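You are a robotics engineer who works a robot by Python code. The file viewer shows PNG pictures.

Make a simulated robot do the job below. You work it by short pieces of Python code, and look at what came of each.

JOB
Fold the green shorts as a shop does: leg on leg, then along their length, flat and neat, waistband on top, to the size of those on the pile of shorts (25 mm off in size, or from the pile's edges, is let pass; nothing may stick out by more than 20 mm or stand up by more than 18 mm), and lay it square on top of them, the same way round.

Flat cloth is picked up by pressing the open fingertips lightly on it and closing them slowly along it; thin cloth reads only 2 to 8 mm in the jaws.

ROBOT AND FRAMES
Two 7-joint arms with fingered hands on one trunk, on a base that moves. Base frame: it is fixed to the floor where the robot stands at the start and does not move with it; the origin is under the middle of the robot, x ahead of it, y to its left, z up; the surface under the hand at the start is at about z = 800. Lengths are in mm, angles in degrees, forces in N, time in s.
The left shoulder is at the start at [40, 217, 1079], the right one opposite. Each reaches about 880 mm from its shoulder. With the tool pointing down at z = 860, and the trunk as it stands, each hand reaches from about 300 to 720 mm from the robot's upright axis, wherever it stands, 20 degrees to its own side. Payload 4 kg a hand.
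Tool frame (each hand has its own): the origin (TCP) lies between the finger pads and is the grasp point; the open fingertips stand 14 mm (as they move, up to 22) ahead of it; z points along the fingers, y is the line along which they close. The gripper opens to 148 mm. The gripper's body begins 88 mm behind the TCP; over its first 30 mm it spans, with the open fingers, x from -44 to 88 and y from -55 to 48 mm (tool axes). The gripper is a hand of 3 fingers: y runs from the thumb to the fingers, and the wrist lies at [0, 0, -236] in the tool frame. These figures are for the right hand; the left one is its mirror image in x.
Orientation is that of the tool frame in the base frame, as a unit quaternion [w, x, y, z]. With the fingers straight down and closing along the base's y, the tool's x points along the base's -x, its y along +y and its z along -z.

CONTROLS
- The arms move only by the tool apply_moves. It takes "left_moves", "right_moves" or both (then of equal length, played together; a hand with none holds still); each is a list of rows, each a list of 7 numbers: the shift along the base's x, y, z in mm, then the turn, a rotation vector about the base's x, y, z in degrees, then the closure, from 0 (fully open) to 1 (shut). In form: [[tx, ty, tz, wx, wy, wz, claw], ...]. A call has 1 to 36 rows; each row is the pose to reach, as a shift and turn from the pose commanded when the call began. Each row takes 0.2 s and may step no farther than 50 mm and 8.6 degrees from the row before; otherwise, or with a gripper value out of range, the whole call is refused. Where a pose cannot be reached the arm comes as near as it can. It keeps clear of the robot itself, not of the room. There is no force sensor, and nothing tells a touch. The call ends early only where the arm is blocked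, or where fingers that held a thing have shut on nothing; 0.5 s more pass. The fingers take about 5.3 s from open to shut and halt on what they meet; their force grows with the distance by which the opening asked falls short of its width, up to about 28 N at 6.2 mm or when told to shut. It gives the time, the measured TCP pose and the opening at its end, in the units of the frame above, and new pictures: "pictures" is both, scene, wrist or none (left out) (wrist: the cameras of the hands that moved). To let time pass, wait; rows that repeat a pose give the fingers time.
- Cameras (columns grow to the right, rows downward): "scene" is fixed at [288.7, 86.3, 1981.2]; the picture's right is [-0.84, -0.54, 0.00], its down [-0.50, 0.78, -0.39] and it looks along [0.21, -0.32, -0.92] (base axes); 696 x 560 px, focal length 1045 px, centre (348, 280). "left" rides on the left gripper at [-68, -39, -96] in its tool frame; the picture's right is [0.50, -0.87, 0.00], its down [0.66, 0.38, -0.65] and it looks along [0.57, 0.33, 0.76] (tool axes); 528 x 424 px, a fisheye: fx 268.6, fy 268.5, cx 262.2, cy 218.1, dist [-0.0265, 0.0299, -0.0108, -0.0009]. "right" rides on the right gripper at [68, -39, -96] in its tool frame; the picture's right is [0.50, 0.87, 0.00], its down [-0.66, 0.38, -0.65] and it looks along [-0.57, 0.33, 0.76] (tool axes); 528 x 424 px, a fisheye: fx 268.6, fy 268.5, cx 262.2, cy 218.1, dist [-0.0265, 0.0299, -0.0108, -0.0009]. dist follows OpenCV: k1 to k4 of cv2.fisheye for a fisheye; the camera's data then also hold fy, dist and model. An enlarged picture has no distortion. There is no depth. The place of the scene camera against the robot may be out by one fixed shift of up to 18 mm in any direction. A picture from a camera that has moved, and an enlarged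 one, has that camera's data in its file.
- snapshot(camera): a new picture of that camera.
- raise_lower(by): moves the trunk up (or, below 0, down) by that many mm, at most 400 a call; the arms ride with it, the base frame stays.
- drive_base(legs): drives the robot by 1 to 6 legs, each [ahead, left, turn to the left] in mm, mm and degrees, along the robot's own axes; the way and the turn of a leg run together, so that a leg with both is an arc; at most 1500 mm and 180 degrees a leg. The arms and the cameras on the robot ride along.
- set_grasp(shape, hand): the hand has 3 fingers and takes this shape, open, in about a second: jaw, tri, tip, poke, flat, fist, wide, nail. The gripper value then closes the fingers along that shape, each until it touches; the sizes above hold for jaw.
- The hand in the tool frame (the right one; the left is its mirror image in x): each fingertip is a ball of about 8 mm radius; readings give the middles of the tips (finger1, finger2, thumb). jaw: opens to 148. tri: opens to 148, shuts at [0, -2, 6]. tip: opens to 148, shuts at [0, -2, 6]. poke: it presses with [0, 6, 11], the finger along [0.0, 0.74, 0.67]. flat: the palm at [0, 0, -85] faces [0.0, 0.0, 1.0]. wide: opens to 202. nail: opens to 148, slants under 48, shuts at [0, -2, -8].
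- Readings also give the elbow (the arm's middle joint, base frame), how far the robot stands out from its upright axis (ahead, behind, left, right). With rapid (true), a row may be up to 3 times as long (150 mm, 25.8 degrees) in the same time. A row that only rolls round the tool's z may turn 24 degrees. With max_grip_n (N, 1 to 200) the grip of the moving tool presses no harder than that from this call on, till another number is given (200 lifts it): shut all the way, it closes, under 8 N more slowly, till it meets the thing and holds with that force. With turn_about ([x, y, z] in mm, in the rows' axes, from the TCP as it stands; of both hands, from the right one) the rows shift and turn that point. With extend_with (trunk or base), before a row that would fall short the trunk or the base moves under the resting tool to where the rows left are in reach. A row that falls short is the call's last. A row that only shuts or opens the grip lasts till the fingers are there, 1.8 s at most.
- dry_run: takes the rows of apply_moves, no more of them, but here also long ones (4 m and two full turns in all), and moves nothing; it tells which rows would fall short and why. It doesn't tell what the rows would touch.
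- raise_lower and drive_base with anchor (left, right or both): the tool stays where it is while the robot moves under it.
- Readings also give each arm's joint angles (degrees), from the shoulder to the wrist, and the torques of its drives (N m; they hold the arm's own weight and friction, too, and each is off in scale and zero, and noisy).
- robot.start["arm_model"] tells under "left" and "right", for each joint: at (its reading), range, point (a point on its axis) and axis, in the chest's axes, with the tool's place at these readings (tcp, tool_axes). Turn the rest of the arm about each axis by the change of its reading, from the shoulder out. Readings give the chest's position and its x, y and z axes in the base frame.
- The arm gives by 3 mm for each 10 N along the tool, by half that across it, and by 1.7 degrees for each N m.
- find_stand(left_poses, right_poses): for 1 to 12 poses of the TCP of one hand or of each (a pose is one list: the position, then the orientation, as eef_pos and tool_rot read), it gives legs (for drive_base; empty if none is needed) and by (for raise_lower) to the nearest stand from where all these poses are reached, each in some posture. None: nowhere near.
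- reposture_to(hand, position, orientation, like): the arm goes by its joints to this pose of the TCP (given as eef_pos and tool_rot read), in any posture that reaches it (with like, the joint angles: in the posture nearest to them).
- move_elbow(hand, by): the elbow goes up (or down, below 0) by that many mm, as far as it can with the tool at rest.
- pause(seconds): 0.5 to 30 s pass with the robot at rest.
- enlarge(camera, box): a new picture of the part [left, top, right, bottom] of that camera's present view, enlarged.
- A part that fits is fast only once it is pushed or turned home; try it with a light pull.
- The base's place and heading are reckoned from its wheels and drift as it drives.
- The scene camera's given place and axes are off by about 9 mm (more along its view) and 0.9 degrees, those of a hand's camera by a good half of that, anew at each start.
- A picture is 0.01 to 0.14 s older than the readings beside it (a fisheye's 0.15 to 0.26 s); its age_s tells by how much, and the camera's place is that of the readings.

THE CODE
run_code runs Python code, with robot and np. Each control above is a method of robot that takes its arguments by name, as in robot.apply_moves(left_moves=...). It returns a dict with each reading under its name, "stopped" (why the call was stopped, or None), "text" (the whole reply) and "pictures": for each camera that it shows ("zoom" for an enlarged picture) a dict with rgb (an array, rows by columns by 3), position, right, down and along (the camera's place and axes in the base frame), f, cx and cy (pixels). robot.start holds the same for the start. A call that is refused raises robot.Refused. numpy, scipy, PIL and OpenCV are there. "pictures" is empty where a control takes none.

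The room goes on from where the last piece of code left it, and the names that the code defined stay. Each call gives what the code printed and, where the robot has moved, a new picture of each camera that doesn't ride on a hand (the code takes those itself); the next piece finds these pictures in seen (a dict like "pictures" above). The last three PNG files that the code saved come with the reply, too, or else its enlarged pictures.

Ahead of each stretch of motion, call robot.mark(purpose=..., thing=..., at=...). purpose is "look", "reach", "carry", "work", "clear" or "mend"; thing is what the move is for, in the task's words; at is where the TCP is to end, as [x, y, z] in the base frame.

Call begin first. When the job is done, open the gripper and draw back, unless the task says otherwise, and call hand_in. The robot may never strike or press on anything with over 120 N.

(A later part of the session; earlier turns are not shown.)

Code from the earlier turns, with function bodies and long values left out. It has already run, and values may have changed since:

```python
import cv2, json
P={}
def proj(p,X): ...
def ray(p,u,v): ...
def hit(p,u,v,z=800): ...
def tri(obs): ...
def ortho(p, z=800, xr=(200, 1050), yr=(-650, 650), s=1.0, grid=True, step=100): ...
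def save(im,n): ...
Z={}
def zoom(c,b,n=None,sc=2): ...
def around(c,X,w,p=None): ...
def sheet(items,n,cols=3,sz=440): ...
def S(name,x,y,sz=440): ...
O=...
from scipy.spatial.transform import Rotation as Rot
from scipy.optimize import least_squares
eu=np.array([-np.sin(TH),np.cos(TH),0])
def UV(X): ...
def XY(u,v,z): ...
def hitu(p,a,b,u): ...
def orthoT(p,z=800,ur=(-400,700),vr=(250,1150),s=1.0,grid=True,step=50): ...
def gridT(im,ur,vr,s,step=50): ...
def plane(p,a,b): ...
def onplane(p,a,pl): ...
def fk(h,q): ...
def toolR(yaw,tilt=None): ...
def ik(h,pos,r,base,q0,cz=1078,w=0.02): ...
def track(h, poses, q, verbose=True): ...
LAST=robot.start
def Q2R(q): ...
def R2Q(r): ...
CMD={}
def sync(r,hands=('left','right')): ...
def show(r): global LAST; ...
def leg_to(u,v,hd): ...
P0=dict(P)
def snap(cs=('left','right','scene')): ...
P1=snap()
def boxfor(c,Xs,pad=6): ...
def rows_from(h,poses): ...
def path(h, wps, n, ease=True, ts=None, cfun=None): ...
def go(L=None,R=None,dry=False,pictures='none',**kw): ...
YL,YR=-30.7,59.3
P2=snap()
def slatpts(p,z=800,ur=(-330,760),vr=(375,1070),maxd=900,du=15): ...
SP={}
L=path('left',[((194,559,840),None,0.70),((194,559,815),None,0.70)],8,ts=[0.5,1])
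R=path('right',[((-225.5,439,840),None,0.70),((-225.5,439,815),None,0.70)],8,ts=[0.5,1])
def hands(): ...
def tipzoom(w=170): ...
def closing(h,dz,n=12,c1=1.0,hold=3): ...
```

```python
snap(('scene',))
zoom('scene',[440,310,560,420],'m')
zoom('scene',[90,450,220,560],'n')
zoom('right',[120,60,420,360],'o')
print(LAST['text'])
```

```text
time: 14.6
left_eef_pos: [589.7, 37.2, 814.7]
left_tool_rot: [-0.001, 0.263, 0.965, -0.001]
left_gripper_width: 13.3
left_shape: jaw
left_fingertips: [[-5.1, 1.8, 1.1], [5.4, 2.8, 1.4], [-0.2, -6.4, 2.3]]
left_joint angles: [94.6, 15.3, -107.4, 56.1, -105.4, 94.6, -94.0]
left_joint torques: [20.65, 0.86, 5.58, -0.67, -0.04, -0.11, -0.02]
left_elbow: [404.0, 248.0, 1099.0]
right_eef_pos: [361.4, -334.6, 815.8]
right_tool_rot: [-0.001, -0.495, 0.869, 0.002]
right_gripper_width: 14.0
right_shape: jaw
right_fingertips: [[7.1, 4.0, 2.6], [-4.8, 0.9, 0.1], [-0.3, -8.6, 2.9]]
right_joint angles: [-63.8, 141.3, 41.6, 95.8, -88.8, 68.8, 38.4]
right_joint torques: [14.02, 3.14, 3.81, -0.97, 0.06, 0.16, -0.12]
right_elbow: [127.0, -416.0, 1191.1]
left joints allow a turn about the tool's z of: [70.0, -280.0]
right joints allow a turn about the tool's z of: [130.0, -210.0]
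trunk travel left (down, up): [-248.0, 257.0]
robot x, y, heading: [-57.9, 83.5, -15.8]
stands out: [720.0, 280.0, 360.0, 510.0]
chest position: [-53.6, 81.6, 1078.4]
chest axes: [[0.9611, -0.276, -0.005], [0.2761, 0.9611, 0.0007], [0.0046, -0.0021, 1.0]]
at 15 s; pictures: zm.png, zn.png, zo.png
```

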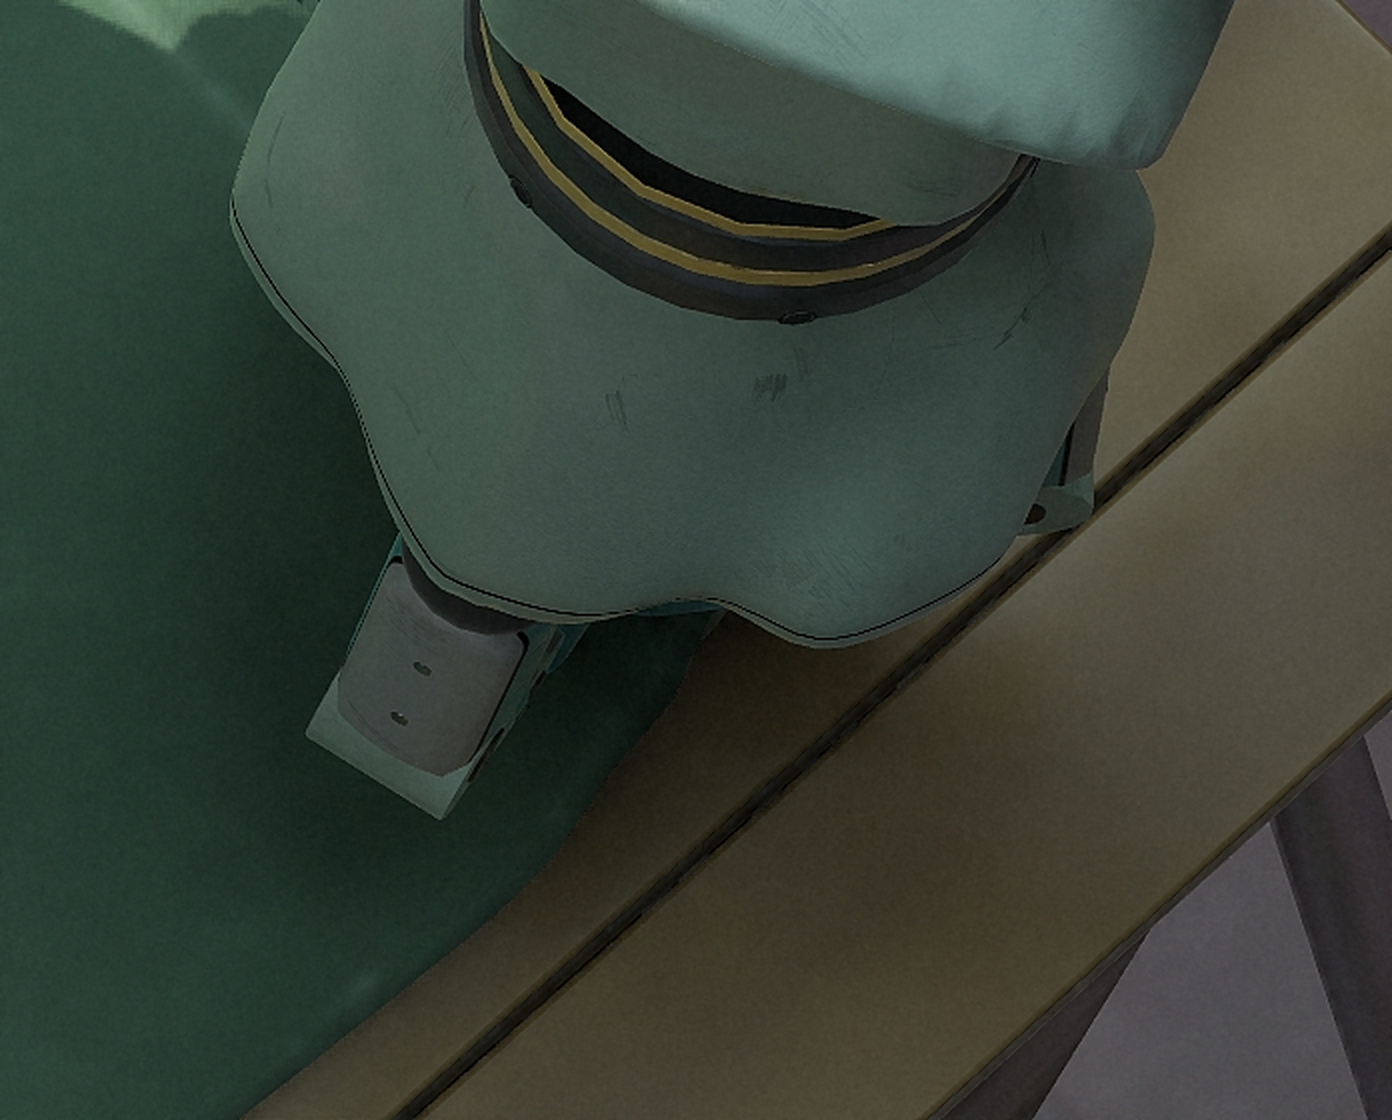

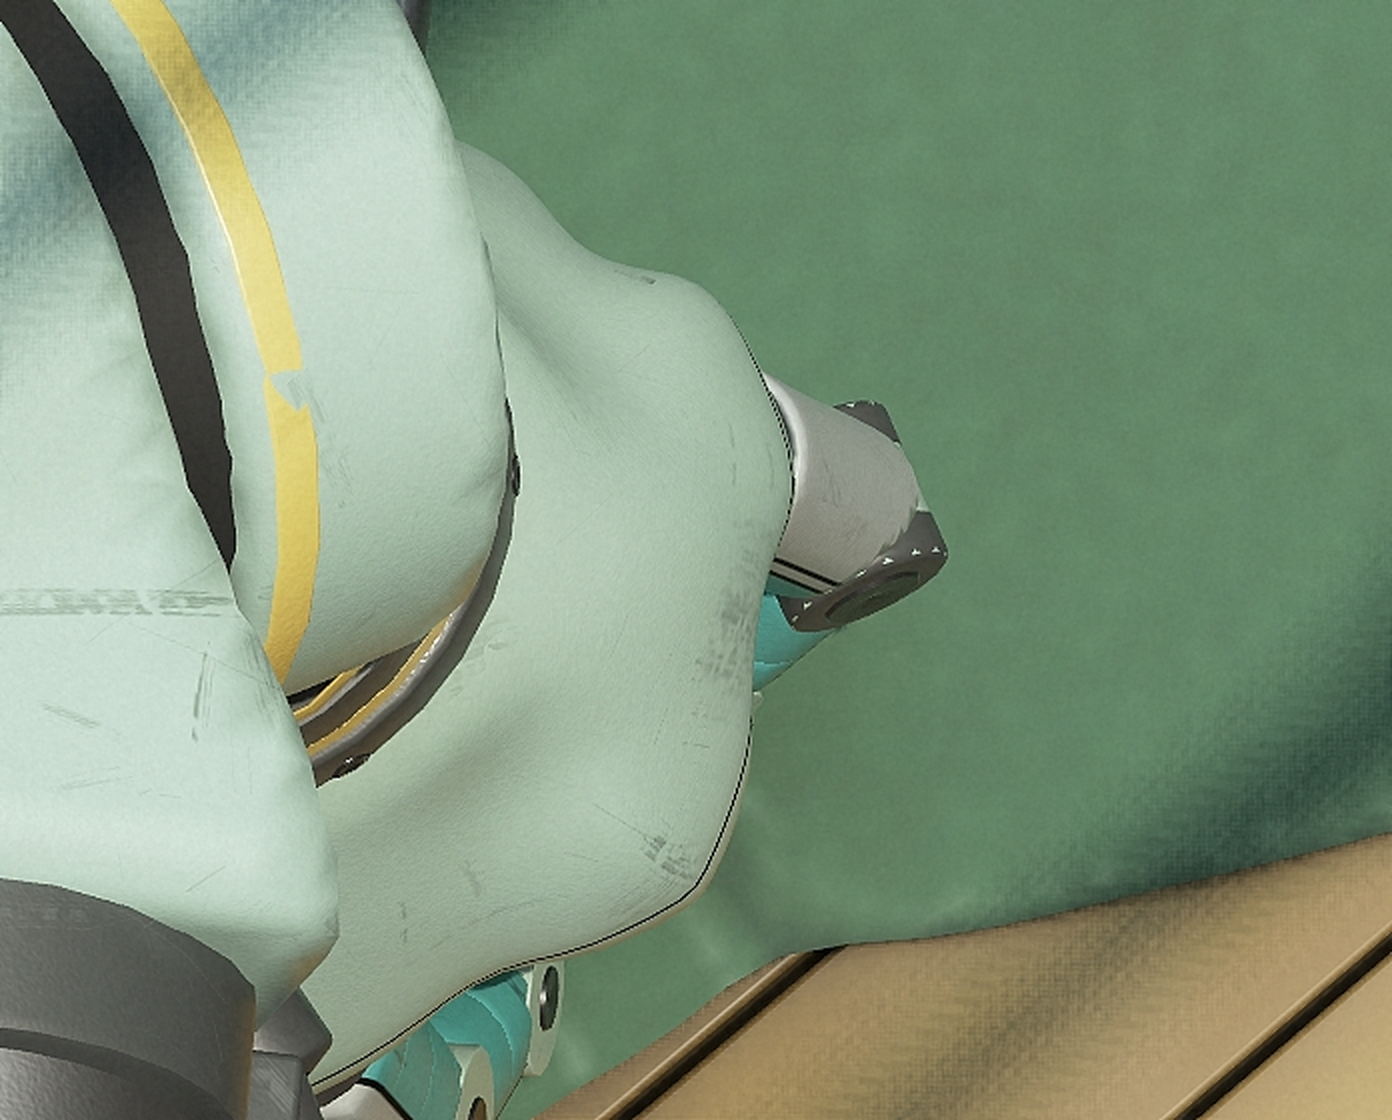

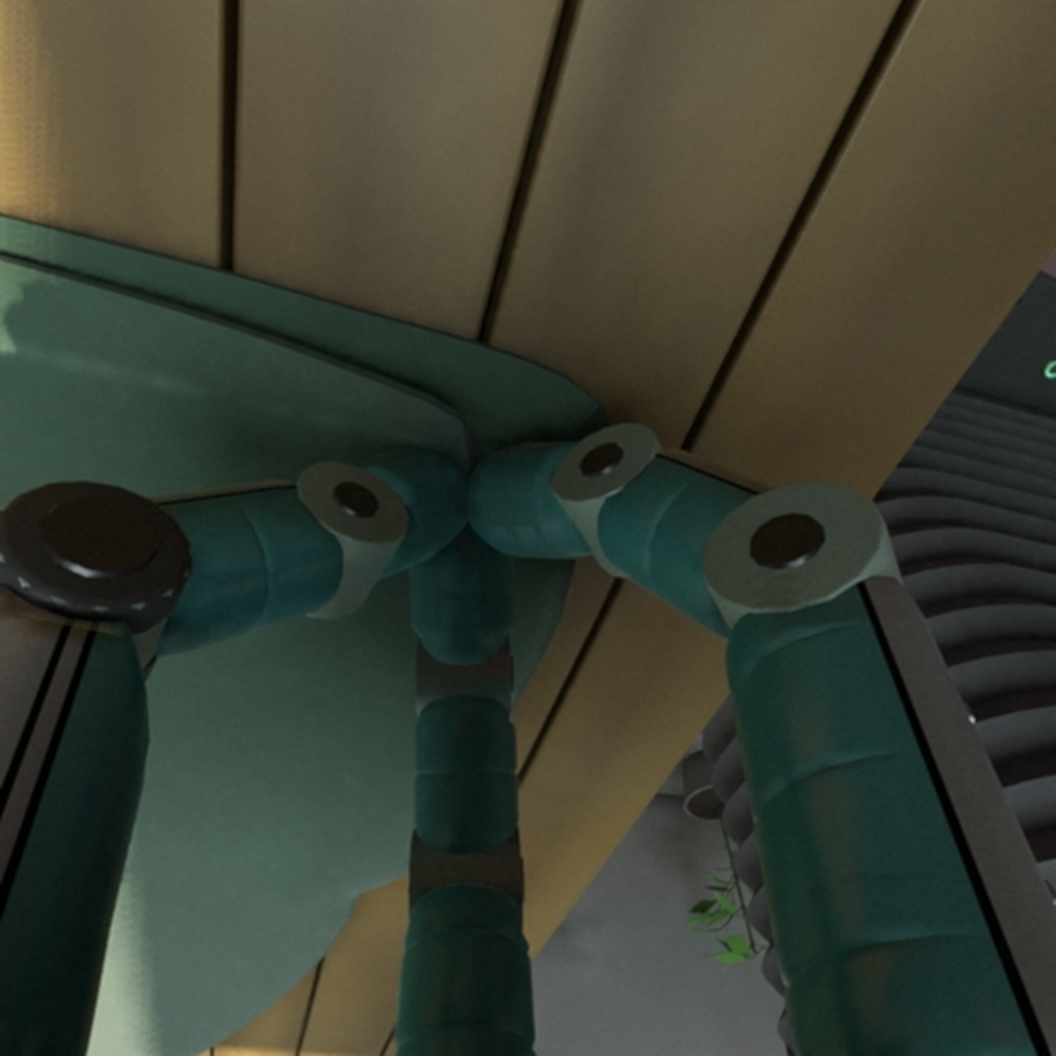

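```python
robot.mark(purpose='mend',thing='green shorts, grip the near waistband corner anew with a wider pinch',at=[float(x) for x in XY(177,576,814)])
L=path('left',[((192,561,828),None,0.9),((177,576,830),None,0.40)],14,ts=[0.25,1],ease=False)+[]
L=L+[L[-1]]*2
R=path('right',[((-223,441,845),None,1.0)],8); R=R+[R[-1]]*(len(L)-len(R))
r=go(L,R)
hands(); tipzoom(220)
```

```text
t 17.9 stopped None base [-57.9, 83.5, -15.8] chest z 1078.4
left uvz [178.  574.9 830.6] d [-0.8  1.3  0.6] rot err 0.3 w 88.4 tips [[-45.3, 26.4, 5.4], [44.7, 25.7, 6.4], [-0.4, -52.2, 6.1]] 
   q [95.2, 9.8, -107.9, 46.1, -104.0, 97.6, -99.9] elbow [ 313.   326.5 1103. ] tq [20.75, 0.13, 5.04, -1.01, 0.08, -0.17, 0.0]
right uvz [-222.5  440.2  846.4] d [-0.6  0.7  1.4] rot err 0.3 w 13.8 tips [[7.1, 4.0, 2.6], [-4.8, 0.9, 0.1], [-0.3, -8.6, 2.9]] 
   q [-60.1, 141.7, 41.5, 95.6, -86.7, 72.0, 36.0] elbow [-364.6  229.2 1209. ] tq [15.47, 3.32, 4.43, -1.26, -0.05, 0.16, -0.11]
at 18 s; pictures: scene, hands.png, tips.png
```

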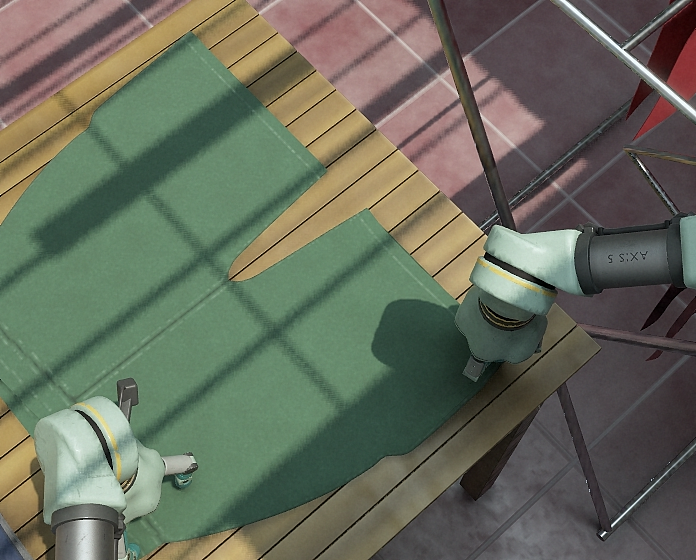

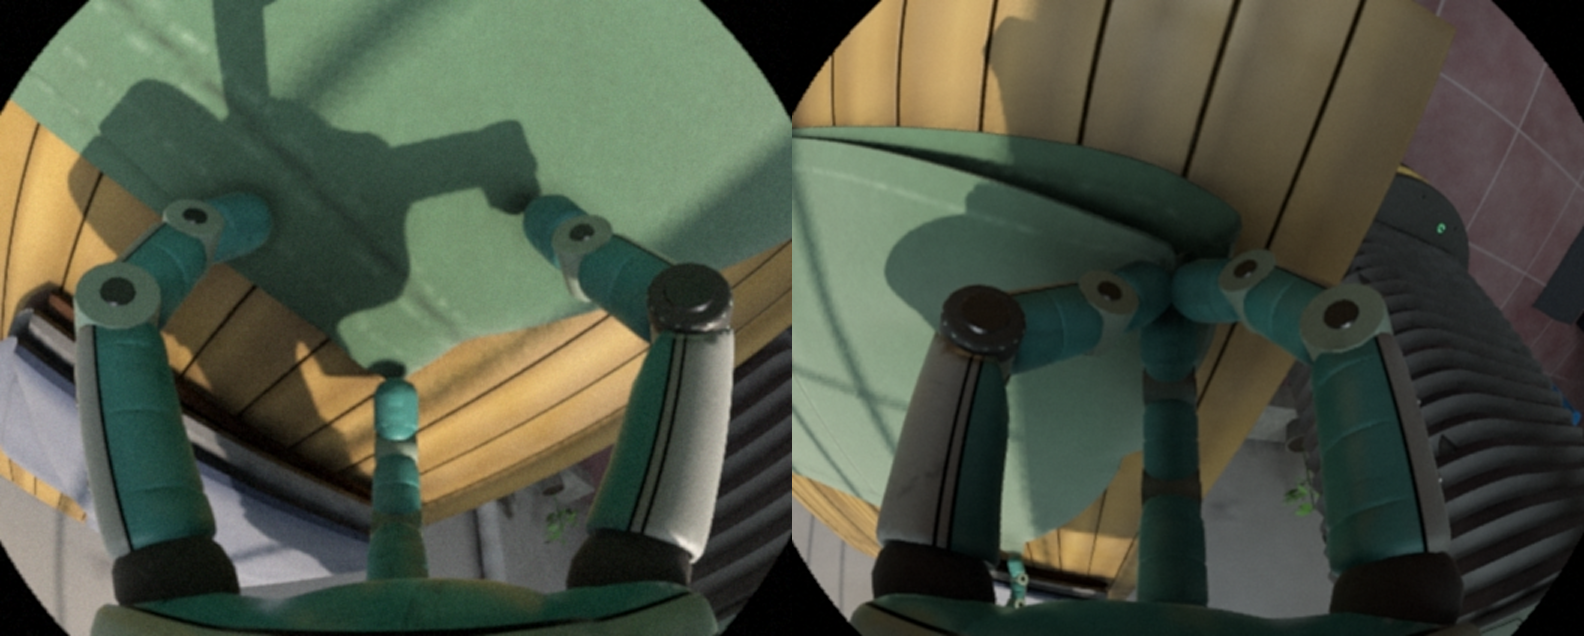

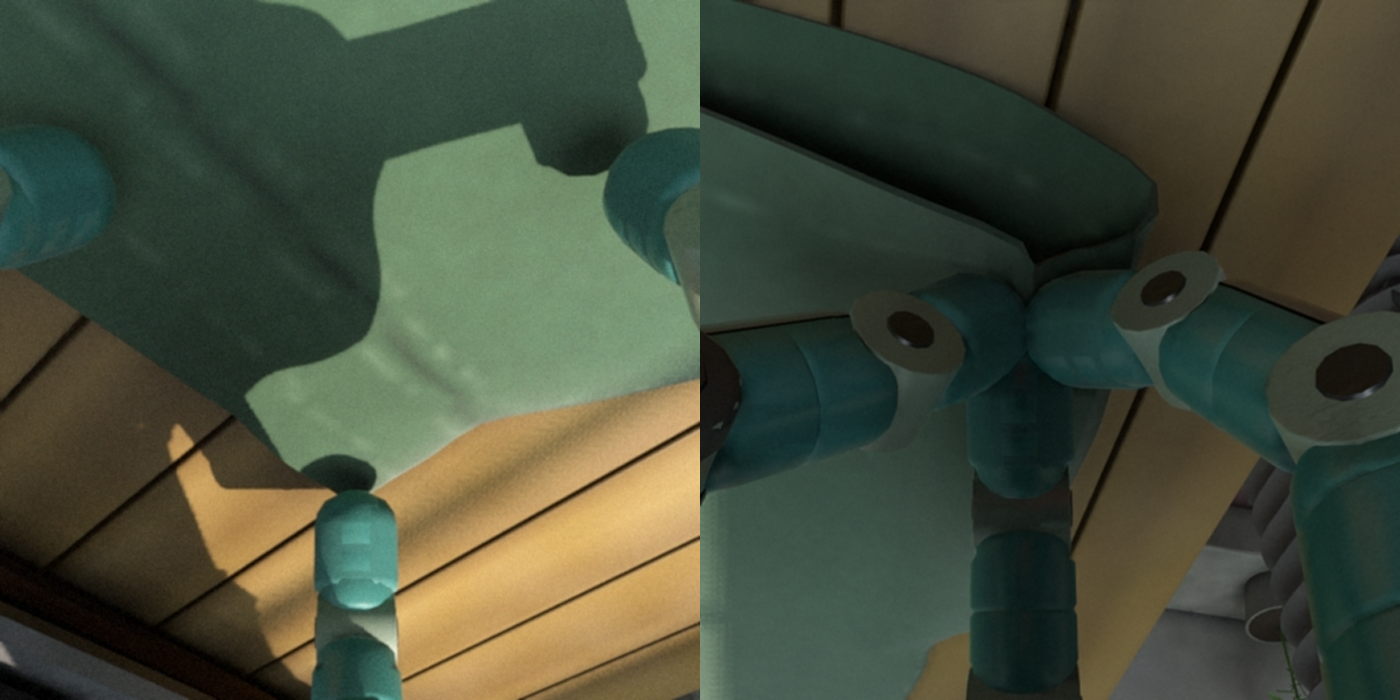

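```python
robot.mark(purpose='reach',thing='green shorts, pinch the near waistband corner',at=[float(x) for x in XY(177,576,813)])
L=path('left',[((177,576,813),None,0.40)],5)
L+= [(L[-1][0],L[-1][1],0.40)]
L+=[(L[-1][0]+np.array([0,0,-0.03*i]),L[-1][1],0.40+0.025*i) for i in range(1,13)]
r=go(L,None)
hands(); tipzoom(220)
```

```text
t 28.3 stopped None base [-57.8, 83.5, -15.8] chest z 1078.4
left uvz [177.7 575.2 813.5] d [-0.6  0.9  0.9] rot err 0.3 w 33.3 tips [[-10.6, 5.5, 0.3], [10.8, 3.2, -0.3], [-0.5, -17.8, 0.3]] 
   q [93.6, 9.6, -107.8, 45.6, -104.2, 95.9, -99.2] elbow [ 312.1  326.7 1093. ] tq [20.56, 1.65, 4.64, -0.22, 0.07, -0.04, 0.09]
right uvz [-222.5  440.2  846.4] d [-0.6  0.7  1.4] rot err 0.3 w 13.8 tips [[7.1, 4.0, 2.6], [-4.8, 0.9, 0.1], [-0.3, -8.6, 2.9]] 
   q [-60.1, 141.7, 41.5, 95.6, -86.7, 72.0, 36.0] elbow [-364.6  229.2 1209. ] tq [15.98, 3.01, 4.43, -1.31, -0.18, 0.05, -0.08]
at 29 s; pictures: scene, hands.png, tips.png
```

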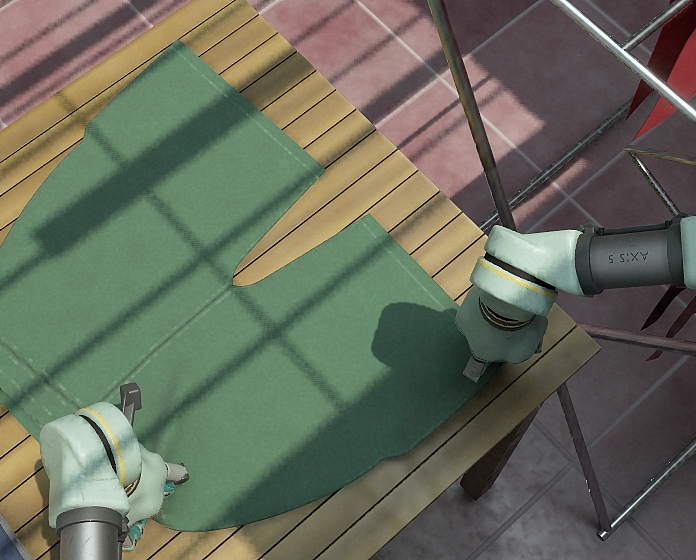

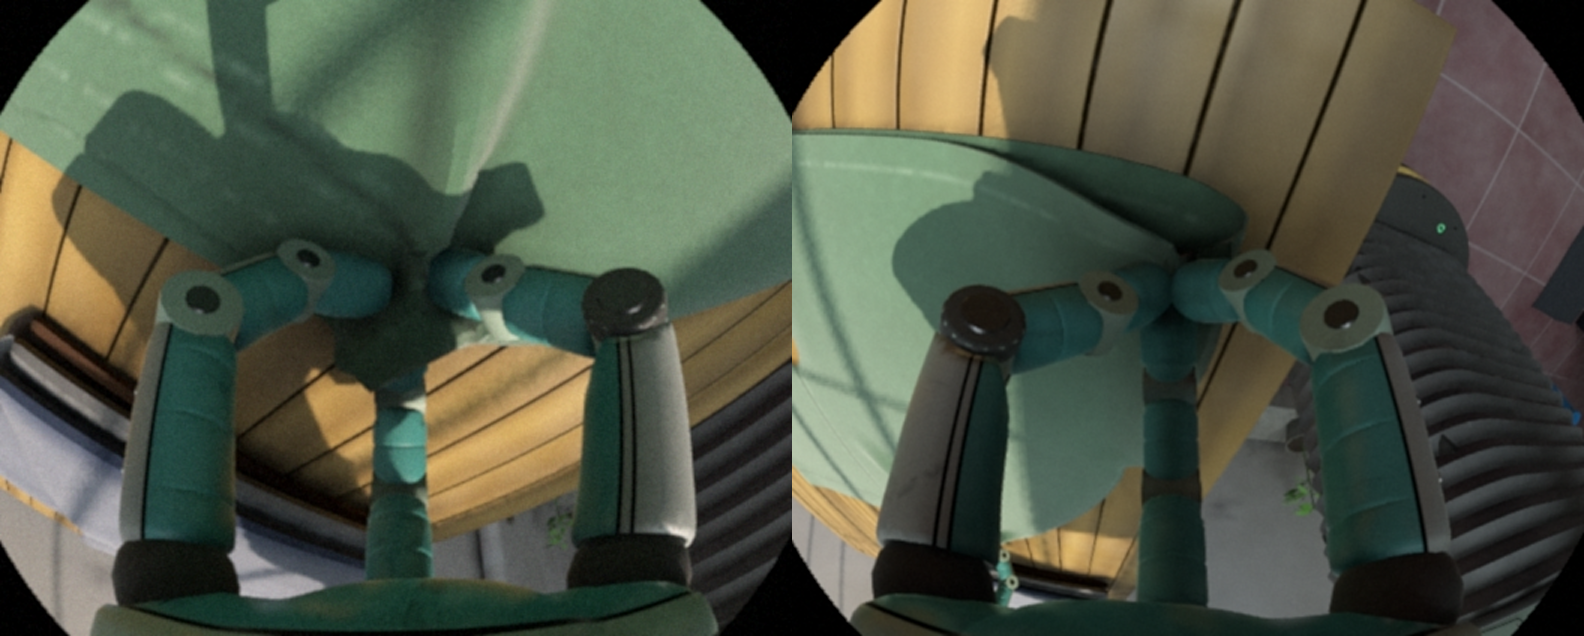

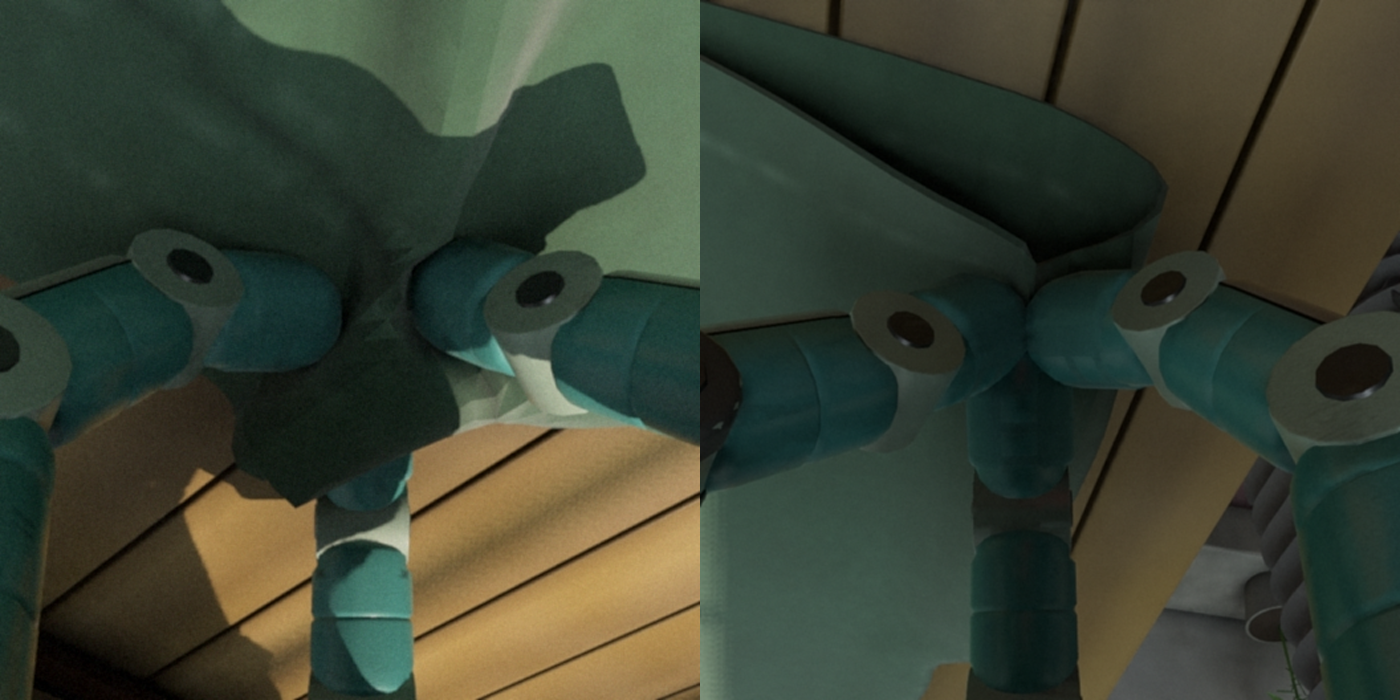

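```python
robot.mark(purpose='reach',thing='green shorts, pinch the near waistband corner',at=[float(x) for x in XY(177,574,845)])
p,r_,c=CMD['left']
L=[(p,r_,1.0)]*2
L+=[(p+np.array([0,0,dz]),r_,1.0) for dz in (5,13,22,29,32)]
r=go(L,None)
hands(); tipzoom(220)
```

```text
t 31.2 stopped None base [-57.9, 83.5, -15.8] chest z 1078.4
left uvz [177.8 574.9 845.4] d [-0.8  1.1  0.8] rot err 0.3 w 22.1 tips [[-8.8, 2.8, 0.8], [9.6, 3.0, 2.3], [0.7, -12.4, 2.3]] 
   q [96.7, 9.8, -108.2, 46.2, -103.6, 98.9, -100.5] elbow [ 312.8  325.5 1113. ] tq [21.91, 1.9, 4.75, -1.42, -0.08, 0.03, 0.05]
right uvz [-222.5  440.2  846.3] d [-0.6  0.7  1.3] rot err 0.4 w 13.8 tips [[7.1, 4.0, 2.6], [-4.8, 0.9, 0.1], [-0.3, -8.6, 2.9]] 
   q [-60.0, 141.7, 41.5, 95.6, -86.7, 72.0, 36.0] elbow [-364.6  229.2 1209. ] tq [15.54, 3.51, 4.49, -1.59, -0.17, 0.12, -0.1]
at 31 s; pictures: scene, hands.png, tips.png
```

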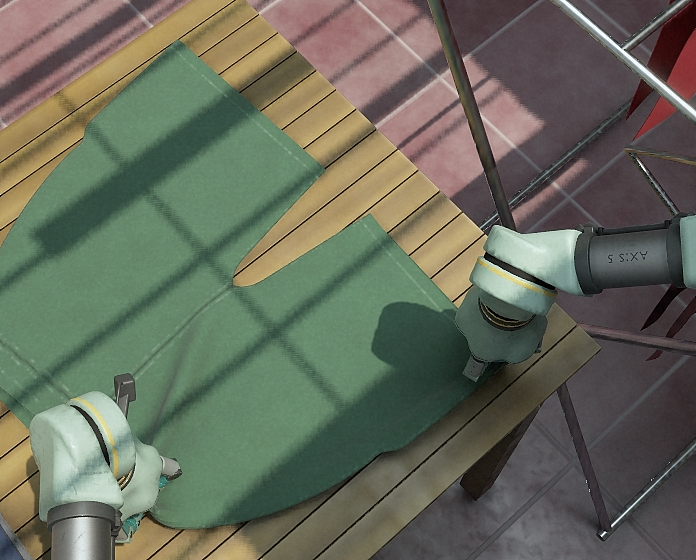

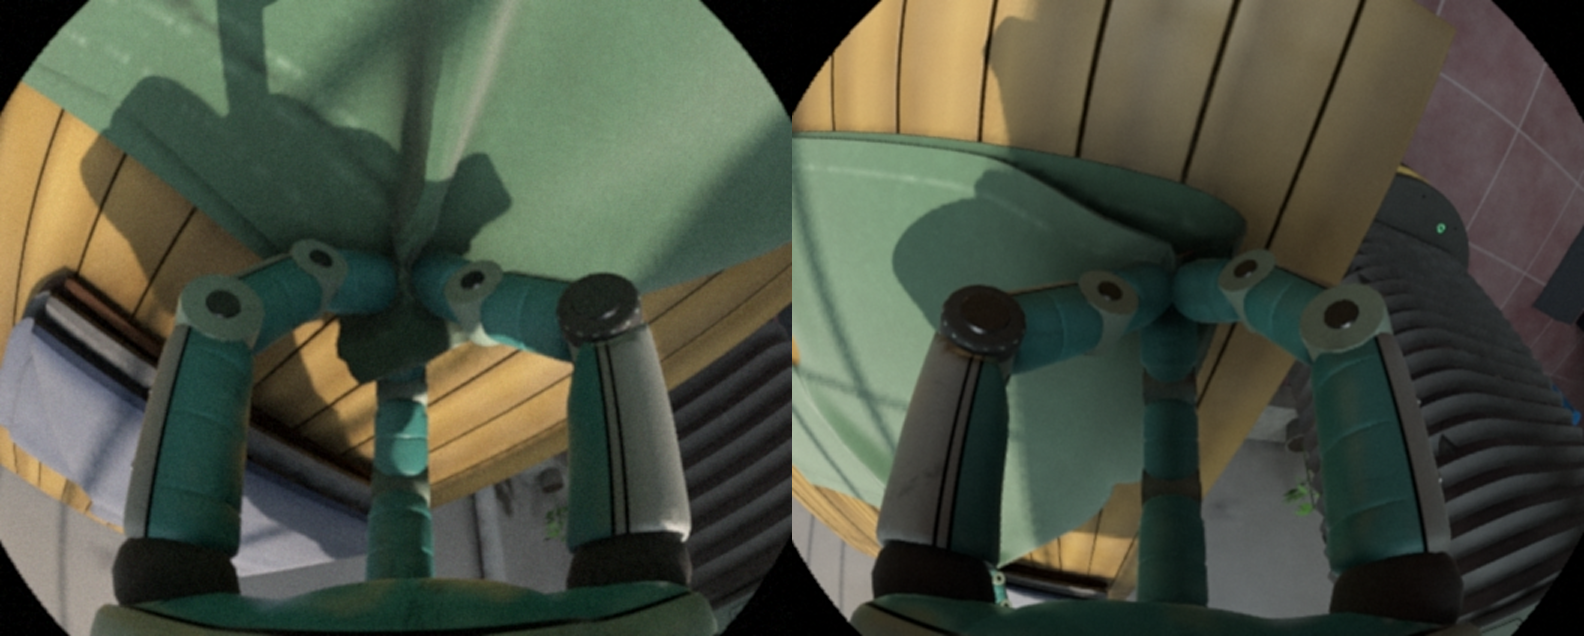

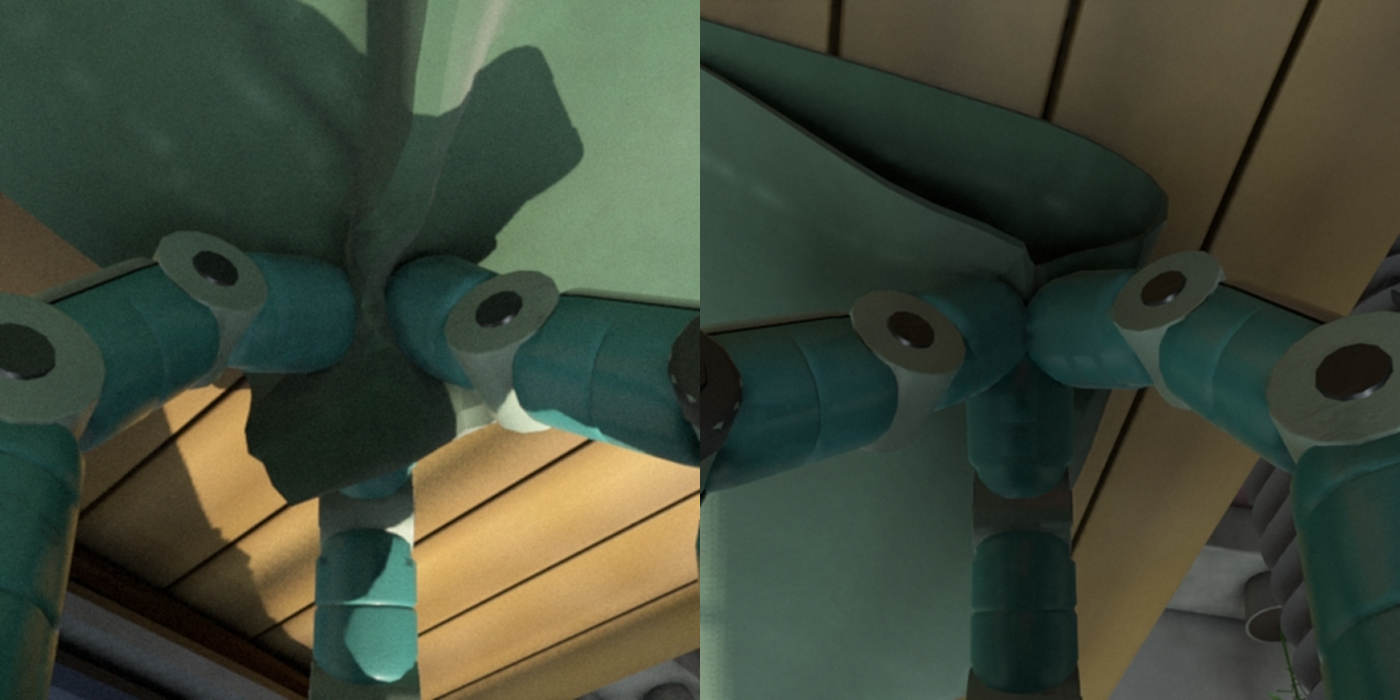

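```python
def adj(p,x):
    q=dict(p); R=Rot.from_rotvec(x[3:],degrees=True).as_matrix()
    q['position']=p['position']+x[:3]
    for k in ('right','down','along'): q[k]=R@p[k]
    return q
p,X,k=SP['s0']; px=proj(p,X)
keys=[(O['hemN'][2],(-254,408)),(O['tabC'][2],(-342,366.5)),(S('waistNs',1255,1198),(185,525))]
def f(x):
    q=adj(p,x); e=[UV(hit(q,a,b,800))[1]-(406.5+40*kk) for (a,b),kk in zip(px,k)]
    e2=[]
    for (pp,a,b),t in keys: e2+=list((UV(hit(adj(pp,x),a,b,802))[:2]-t)/1.0)
    return np.r_[e,e2,x[:3]/10,x[3:]/0.9]
s=least_squares(f,np.zeros(6)); XS=s.x; print(XS,s.fun[-12:],np.std(s.fun[:-12]))
def sc(p): return adj(p,XS)
def top(n='top.png',ur=(-350,350),vr=(250,1100),s=1.3,z=803):
    snap(('scene',)); save(orthoT(sc(P['scene']),z=z,ur=ur,vr=vr,s=s),n)
top()
```

```text
[  1.5 -12.3  -8.8  -0.   -0.1   0.3] [-0.9  1.   0.2  0.1  0.8  2.4  0.2 -1.2 -0.9 -0.  -0.1  0.3] 0.1394978117007116
at 31 s; pictures: top.png
```

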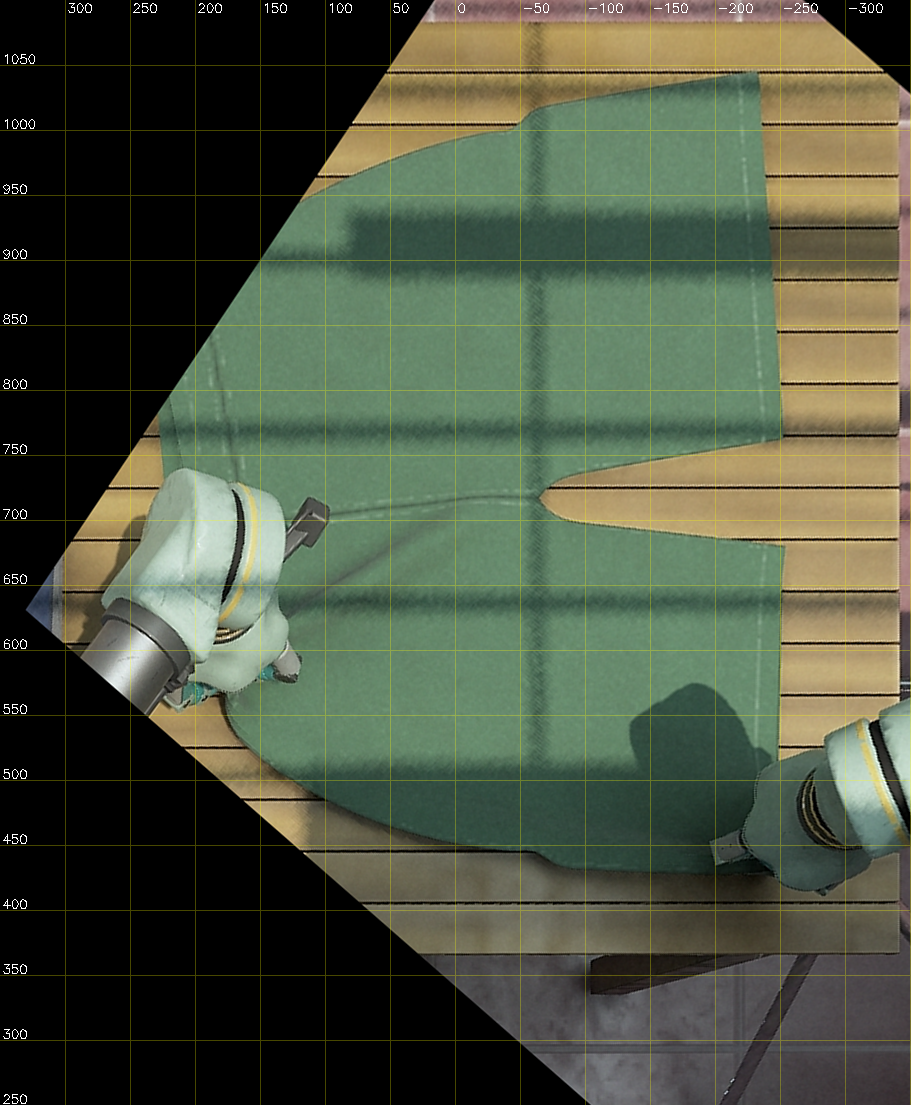

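```python
robot.mark(purpose='work',thing='green shorts, draw them within reach for the leg-on-leg fold',at=[float(x) for x in XY(-228,290,860)])
L=path('left',[((180,455,855),None,None)],12)
R=path('right',[((-228,290,860),None,None)],12)
r=go(L,R)
top(vr=(150,1000)); hands()
```

```text
t 34.1 stopped None base [-57.9, 83.5, -15.8] chest z 1077.7
left uvz [181.6 452.9 856.3] d [-1.5  2.1  1.3] rot err 0.3 w 21.8 tips [[-8.8, 2.8, 0.8], [9.6, 3.0, 2.3], [0.7, -12.4, 2.3]] 
   q [100.8, 26.4, -104.1, 91.3, -109.6, 96.3, -70.7] elbow [ 415.3  298.8 1135. ] tq [18.44, 1.19, 7.37, -0.25, -0.14, 0.11, 0.07]
right uvz [-226.4  289.2  861. ] d [-0.3  1.8  1. ] rot err 0.2 w 13.3 tips [[7.1, 4.0, 2.6], [-4.9, 1.4, -0.8], [-0.3, -8.6, 2.9]] 
   q [-45.6, 127.8, 35.4, 130.3, -99.8, 72.3, 57.5] elbow [-430.8  145.  1227. ] tq [10.62, 5.45, 3.64, -0.48, -0.08, 0.42, -0.05]
at 34 s; pictures: scene, top.png, hands.png
```

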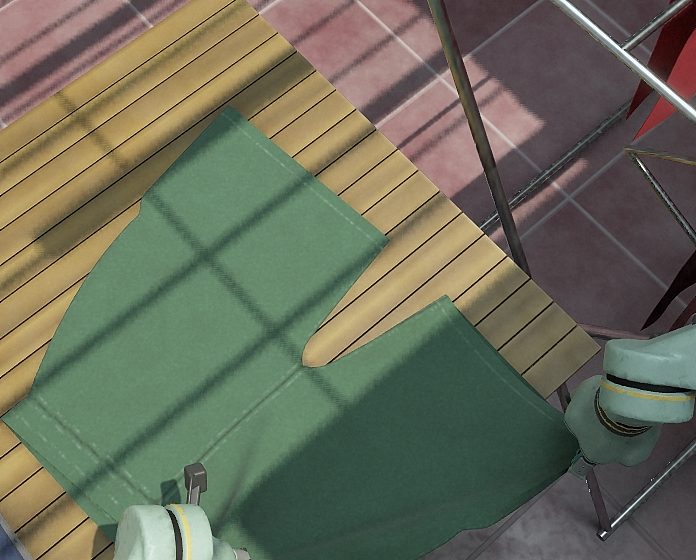

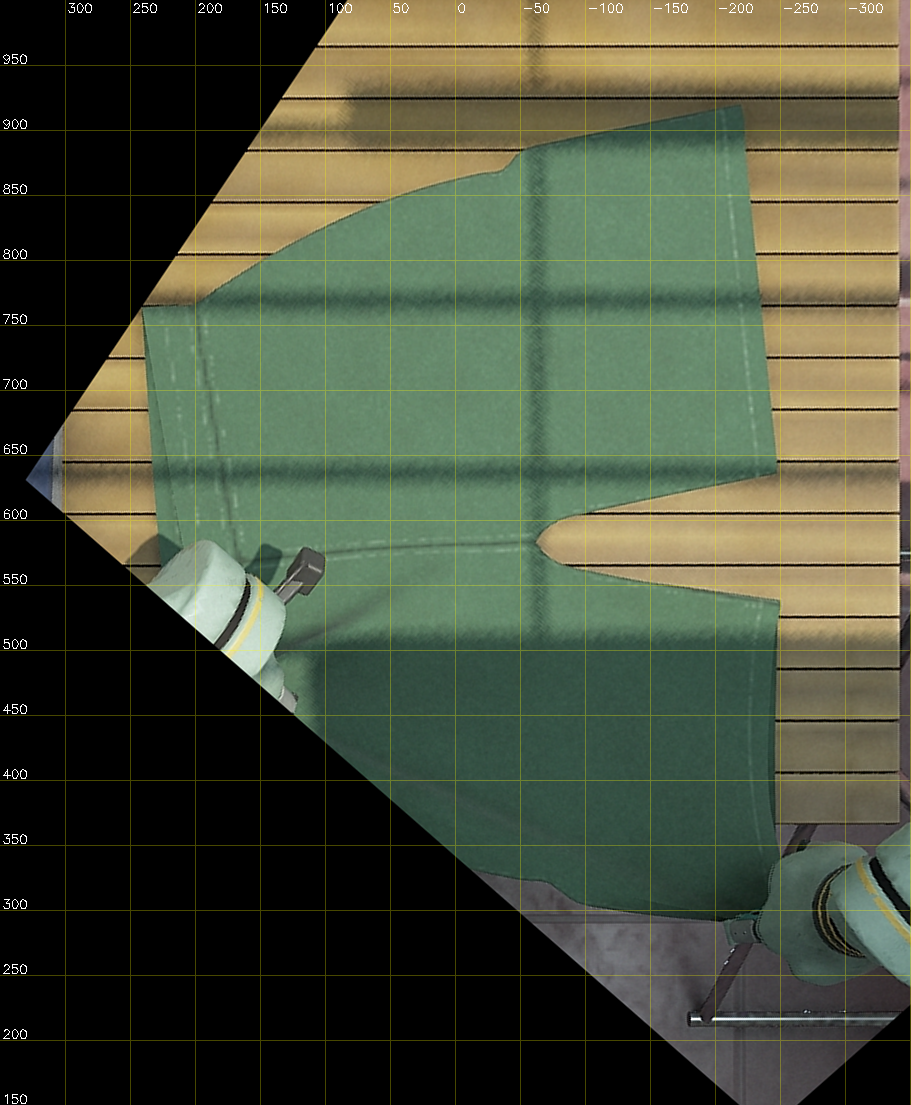

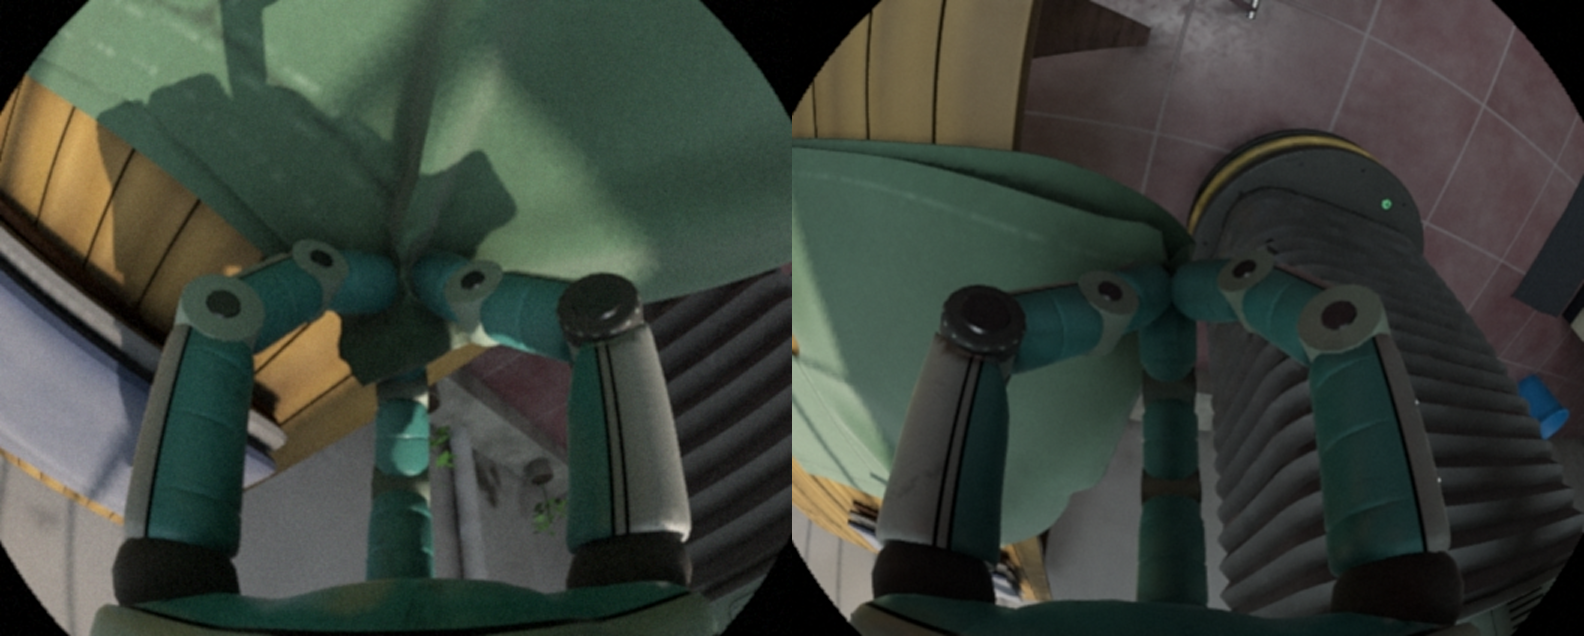

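```python
robot.mark(purpose='work',thing='green shorts, draw them within reach for the leg-on-leg fold',at=[float(x) for x in XY(-226,178,885)])
L=path('left',[((190,385,862),None,None)],11)
R=path('right',[((-226,178,885),None,None)],11)
r=go(L,R,dry=True)
if 'every row is in reach' in r['text']:
    r=go(L,R)
    top(vr=(150,1000)); hands()
```

```text
right hand would fall short: row 8, 9, 10, 11 (row 8: joint 4 at its end (1 is at the shoulder); short by 14.0 mm and 0.0 degrees; the last pose is in reach with the trunk moved by -100.0 mm; with extend_with the robot looks for a place from which the rows are in reach)
left fingertips at the last pose, as now bent (base frame): [[430.0, 78.0, 862.0], [415.0, 87.0, 861.0], [414.0, 69.0, 861.0]]
right fingertips at the last pose, as now bent (base frame): [[103.0, -269.0, 883.0], [111.0, -260.0, 886.0], [117.0, -269.0, 883.0]]
at 34 s; pictures: scene
```

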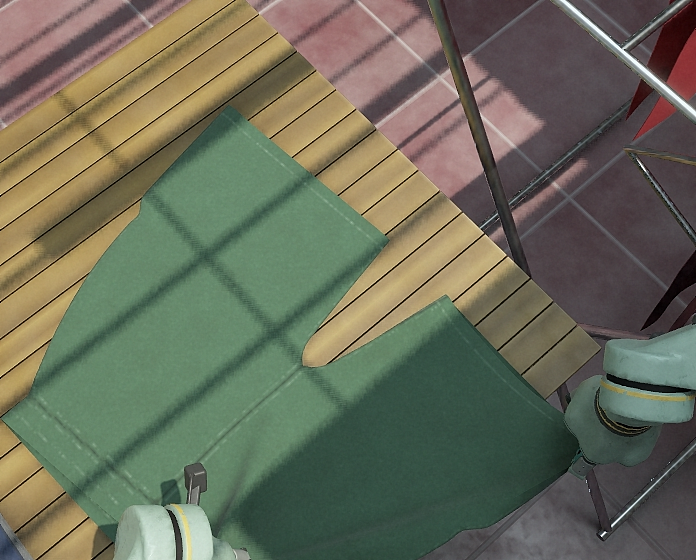

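```python
L=path('left',[((190,385,865),None,None)],11)
R=path('right',[((-228,182,895),toolR(YR,14*eu),None)],11)
r=go(L,R,dry=True)
if 'every row is in reach' in r['text']:
    r=go(L,R)
    top(vr=(150,1000)); hands()
```

```text
every row is in reach
left fingertips at the last pose, as now bent (base frame): [[430.0, 78.0, 865.0], [415.0, 87.0, 864.0], [414.0, 69.0, 864.0]]
right fingertips at the last pose, as now bent (base frame): [[105.0, -271.0, 895.0], [115.0, -263.0, 896.0], [120.0, -272.0, 891.0]]
t 37.8 stopped stopped in row 11 (right hand): the held thing left the tool; the commanded pose is now the measured one base [-57.9, 83.5, -15.8] chest z 1077.7
left uvz [191.4 383.8 865.9] d [-0.8  1.7  0.9] rot err 0.3 w 21.1 tips [[-9.0, 3.9, 2.3], [9.6, 3.0, 2.3], [0.7, -12.4, 2.3]] 
   q [102.7, 32.5, -102.7, 109.1, -111.3, 97.0, -59.2] elbow [ 450.7  280.5 1143. ] tq [15.25, -0.24, 7.44, -0.2, 0.0, -0.21, -0.05]
right uvz [-226.8  180.9  896.4] d [-0.7  1.4  1.4] rot err 0.3 w 0.0 tips [[5.6, 4.2, 6.9], [-7.3, 3.8, 7.1], [-0.1, -7.5, 7.8]] 
   q [-35.6, 123.6, 32.7, 140.0, -88.3, 84.1, 51.9] elbow [-447.6  104.  1239. ] tq [7.75, 7.98, 3.91, -0.65, 0.15, 0.18, -0.09]
time: 37.8
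left_eef_pos: [421.3, 80.4, 865.9]
left_tool_rot: [-0.001, 0.263, 0.965, -0.001]
left_gripper_width: 21.1
left_shape: jaw
left_fingertips: [[-9.0, 3.9, 2.3], [9.6, 3.0, 2.3], [0.7, -12.4, 2.3]]
left_joint angles: [102.7, 32.5, -102.7, 109.1, -111.3, 97.0, -59.2]
left_joint torques: [15.25, -0.24, 7.44, -0.2, 0.0, -0.21, -0.05]
left_elbow: [392.0, 358.0, 1143.0]
right_eef_pos: [112.8, -267.3, 896.4]
right_tool_rot: [-0.085, -0.49, 0.863, 0.089]
right_gripper_width: 0.0
right_shape: jaw
right_fingertips: [[5.6, 4.2, 6.9], [-7.3, 3.8, 7.1], [-0.1, -7.5, 7.8]]
right_joint angles: [-35.6, 123.6, 32.7, 140.0, -88.3, 84.1, 51.9]
right_joint torques: [7.75, 7.98, 3.91, -0.65, 0.15, 0.18, -0.09]
right_elbow: [-21.0, -459.0, 1239.0]
left joints allow a turn about the tool's z of: [110.0, -260.0]
right joints allow a turn about the tool's z of: [120.0, -220.0]
trunk travel left (down, up): [-248.0, 258.0]
robot x, y, heading: [-57.9, 83.5, -15.8]
stands out: [540.0, 280.0, 460.0, 590.0]
chest position: [-54.7, 81.9, 1077.7]
chest axes: [[0.9611, -0.276, -0.0039], [0.2761, 0.9611, 0.0008], [0.0036, -0.0018, 1.0]]
stopped in row 11 (right hand): the held thing left the tool; the commanded pose is now the measured one
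at 38 s; pictures: scene, top.png, hands.png
```

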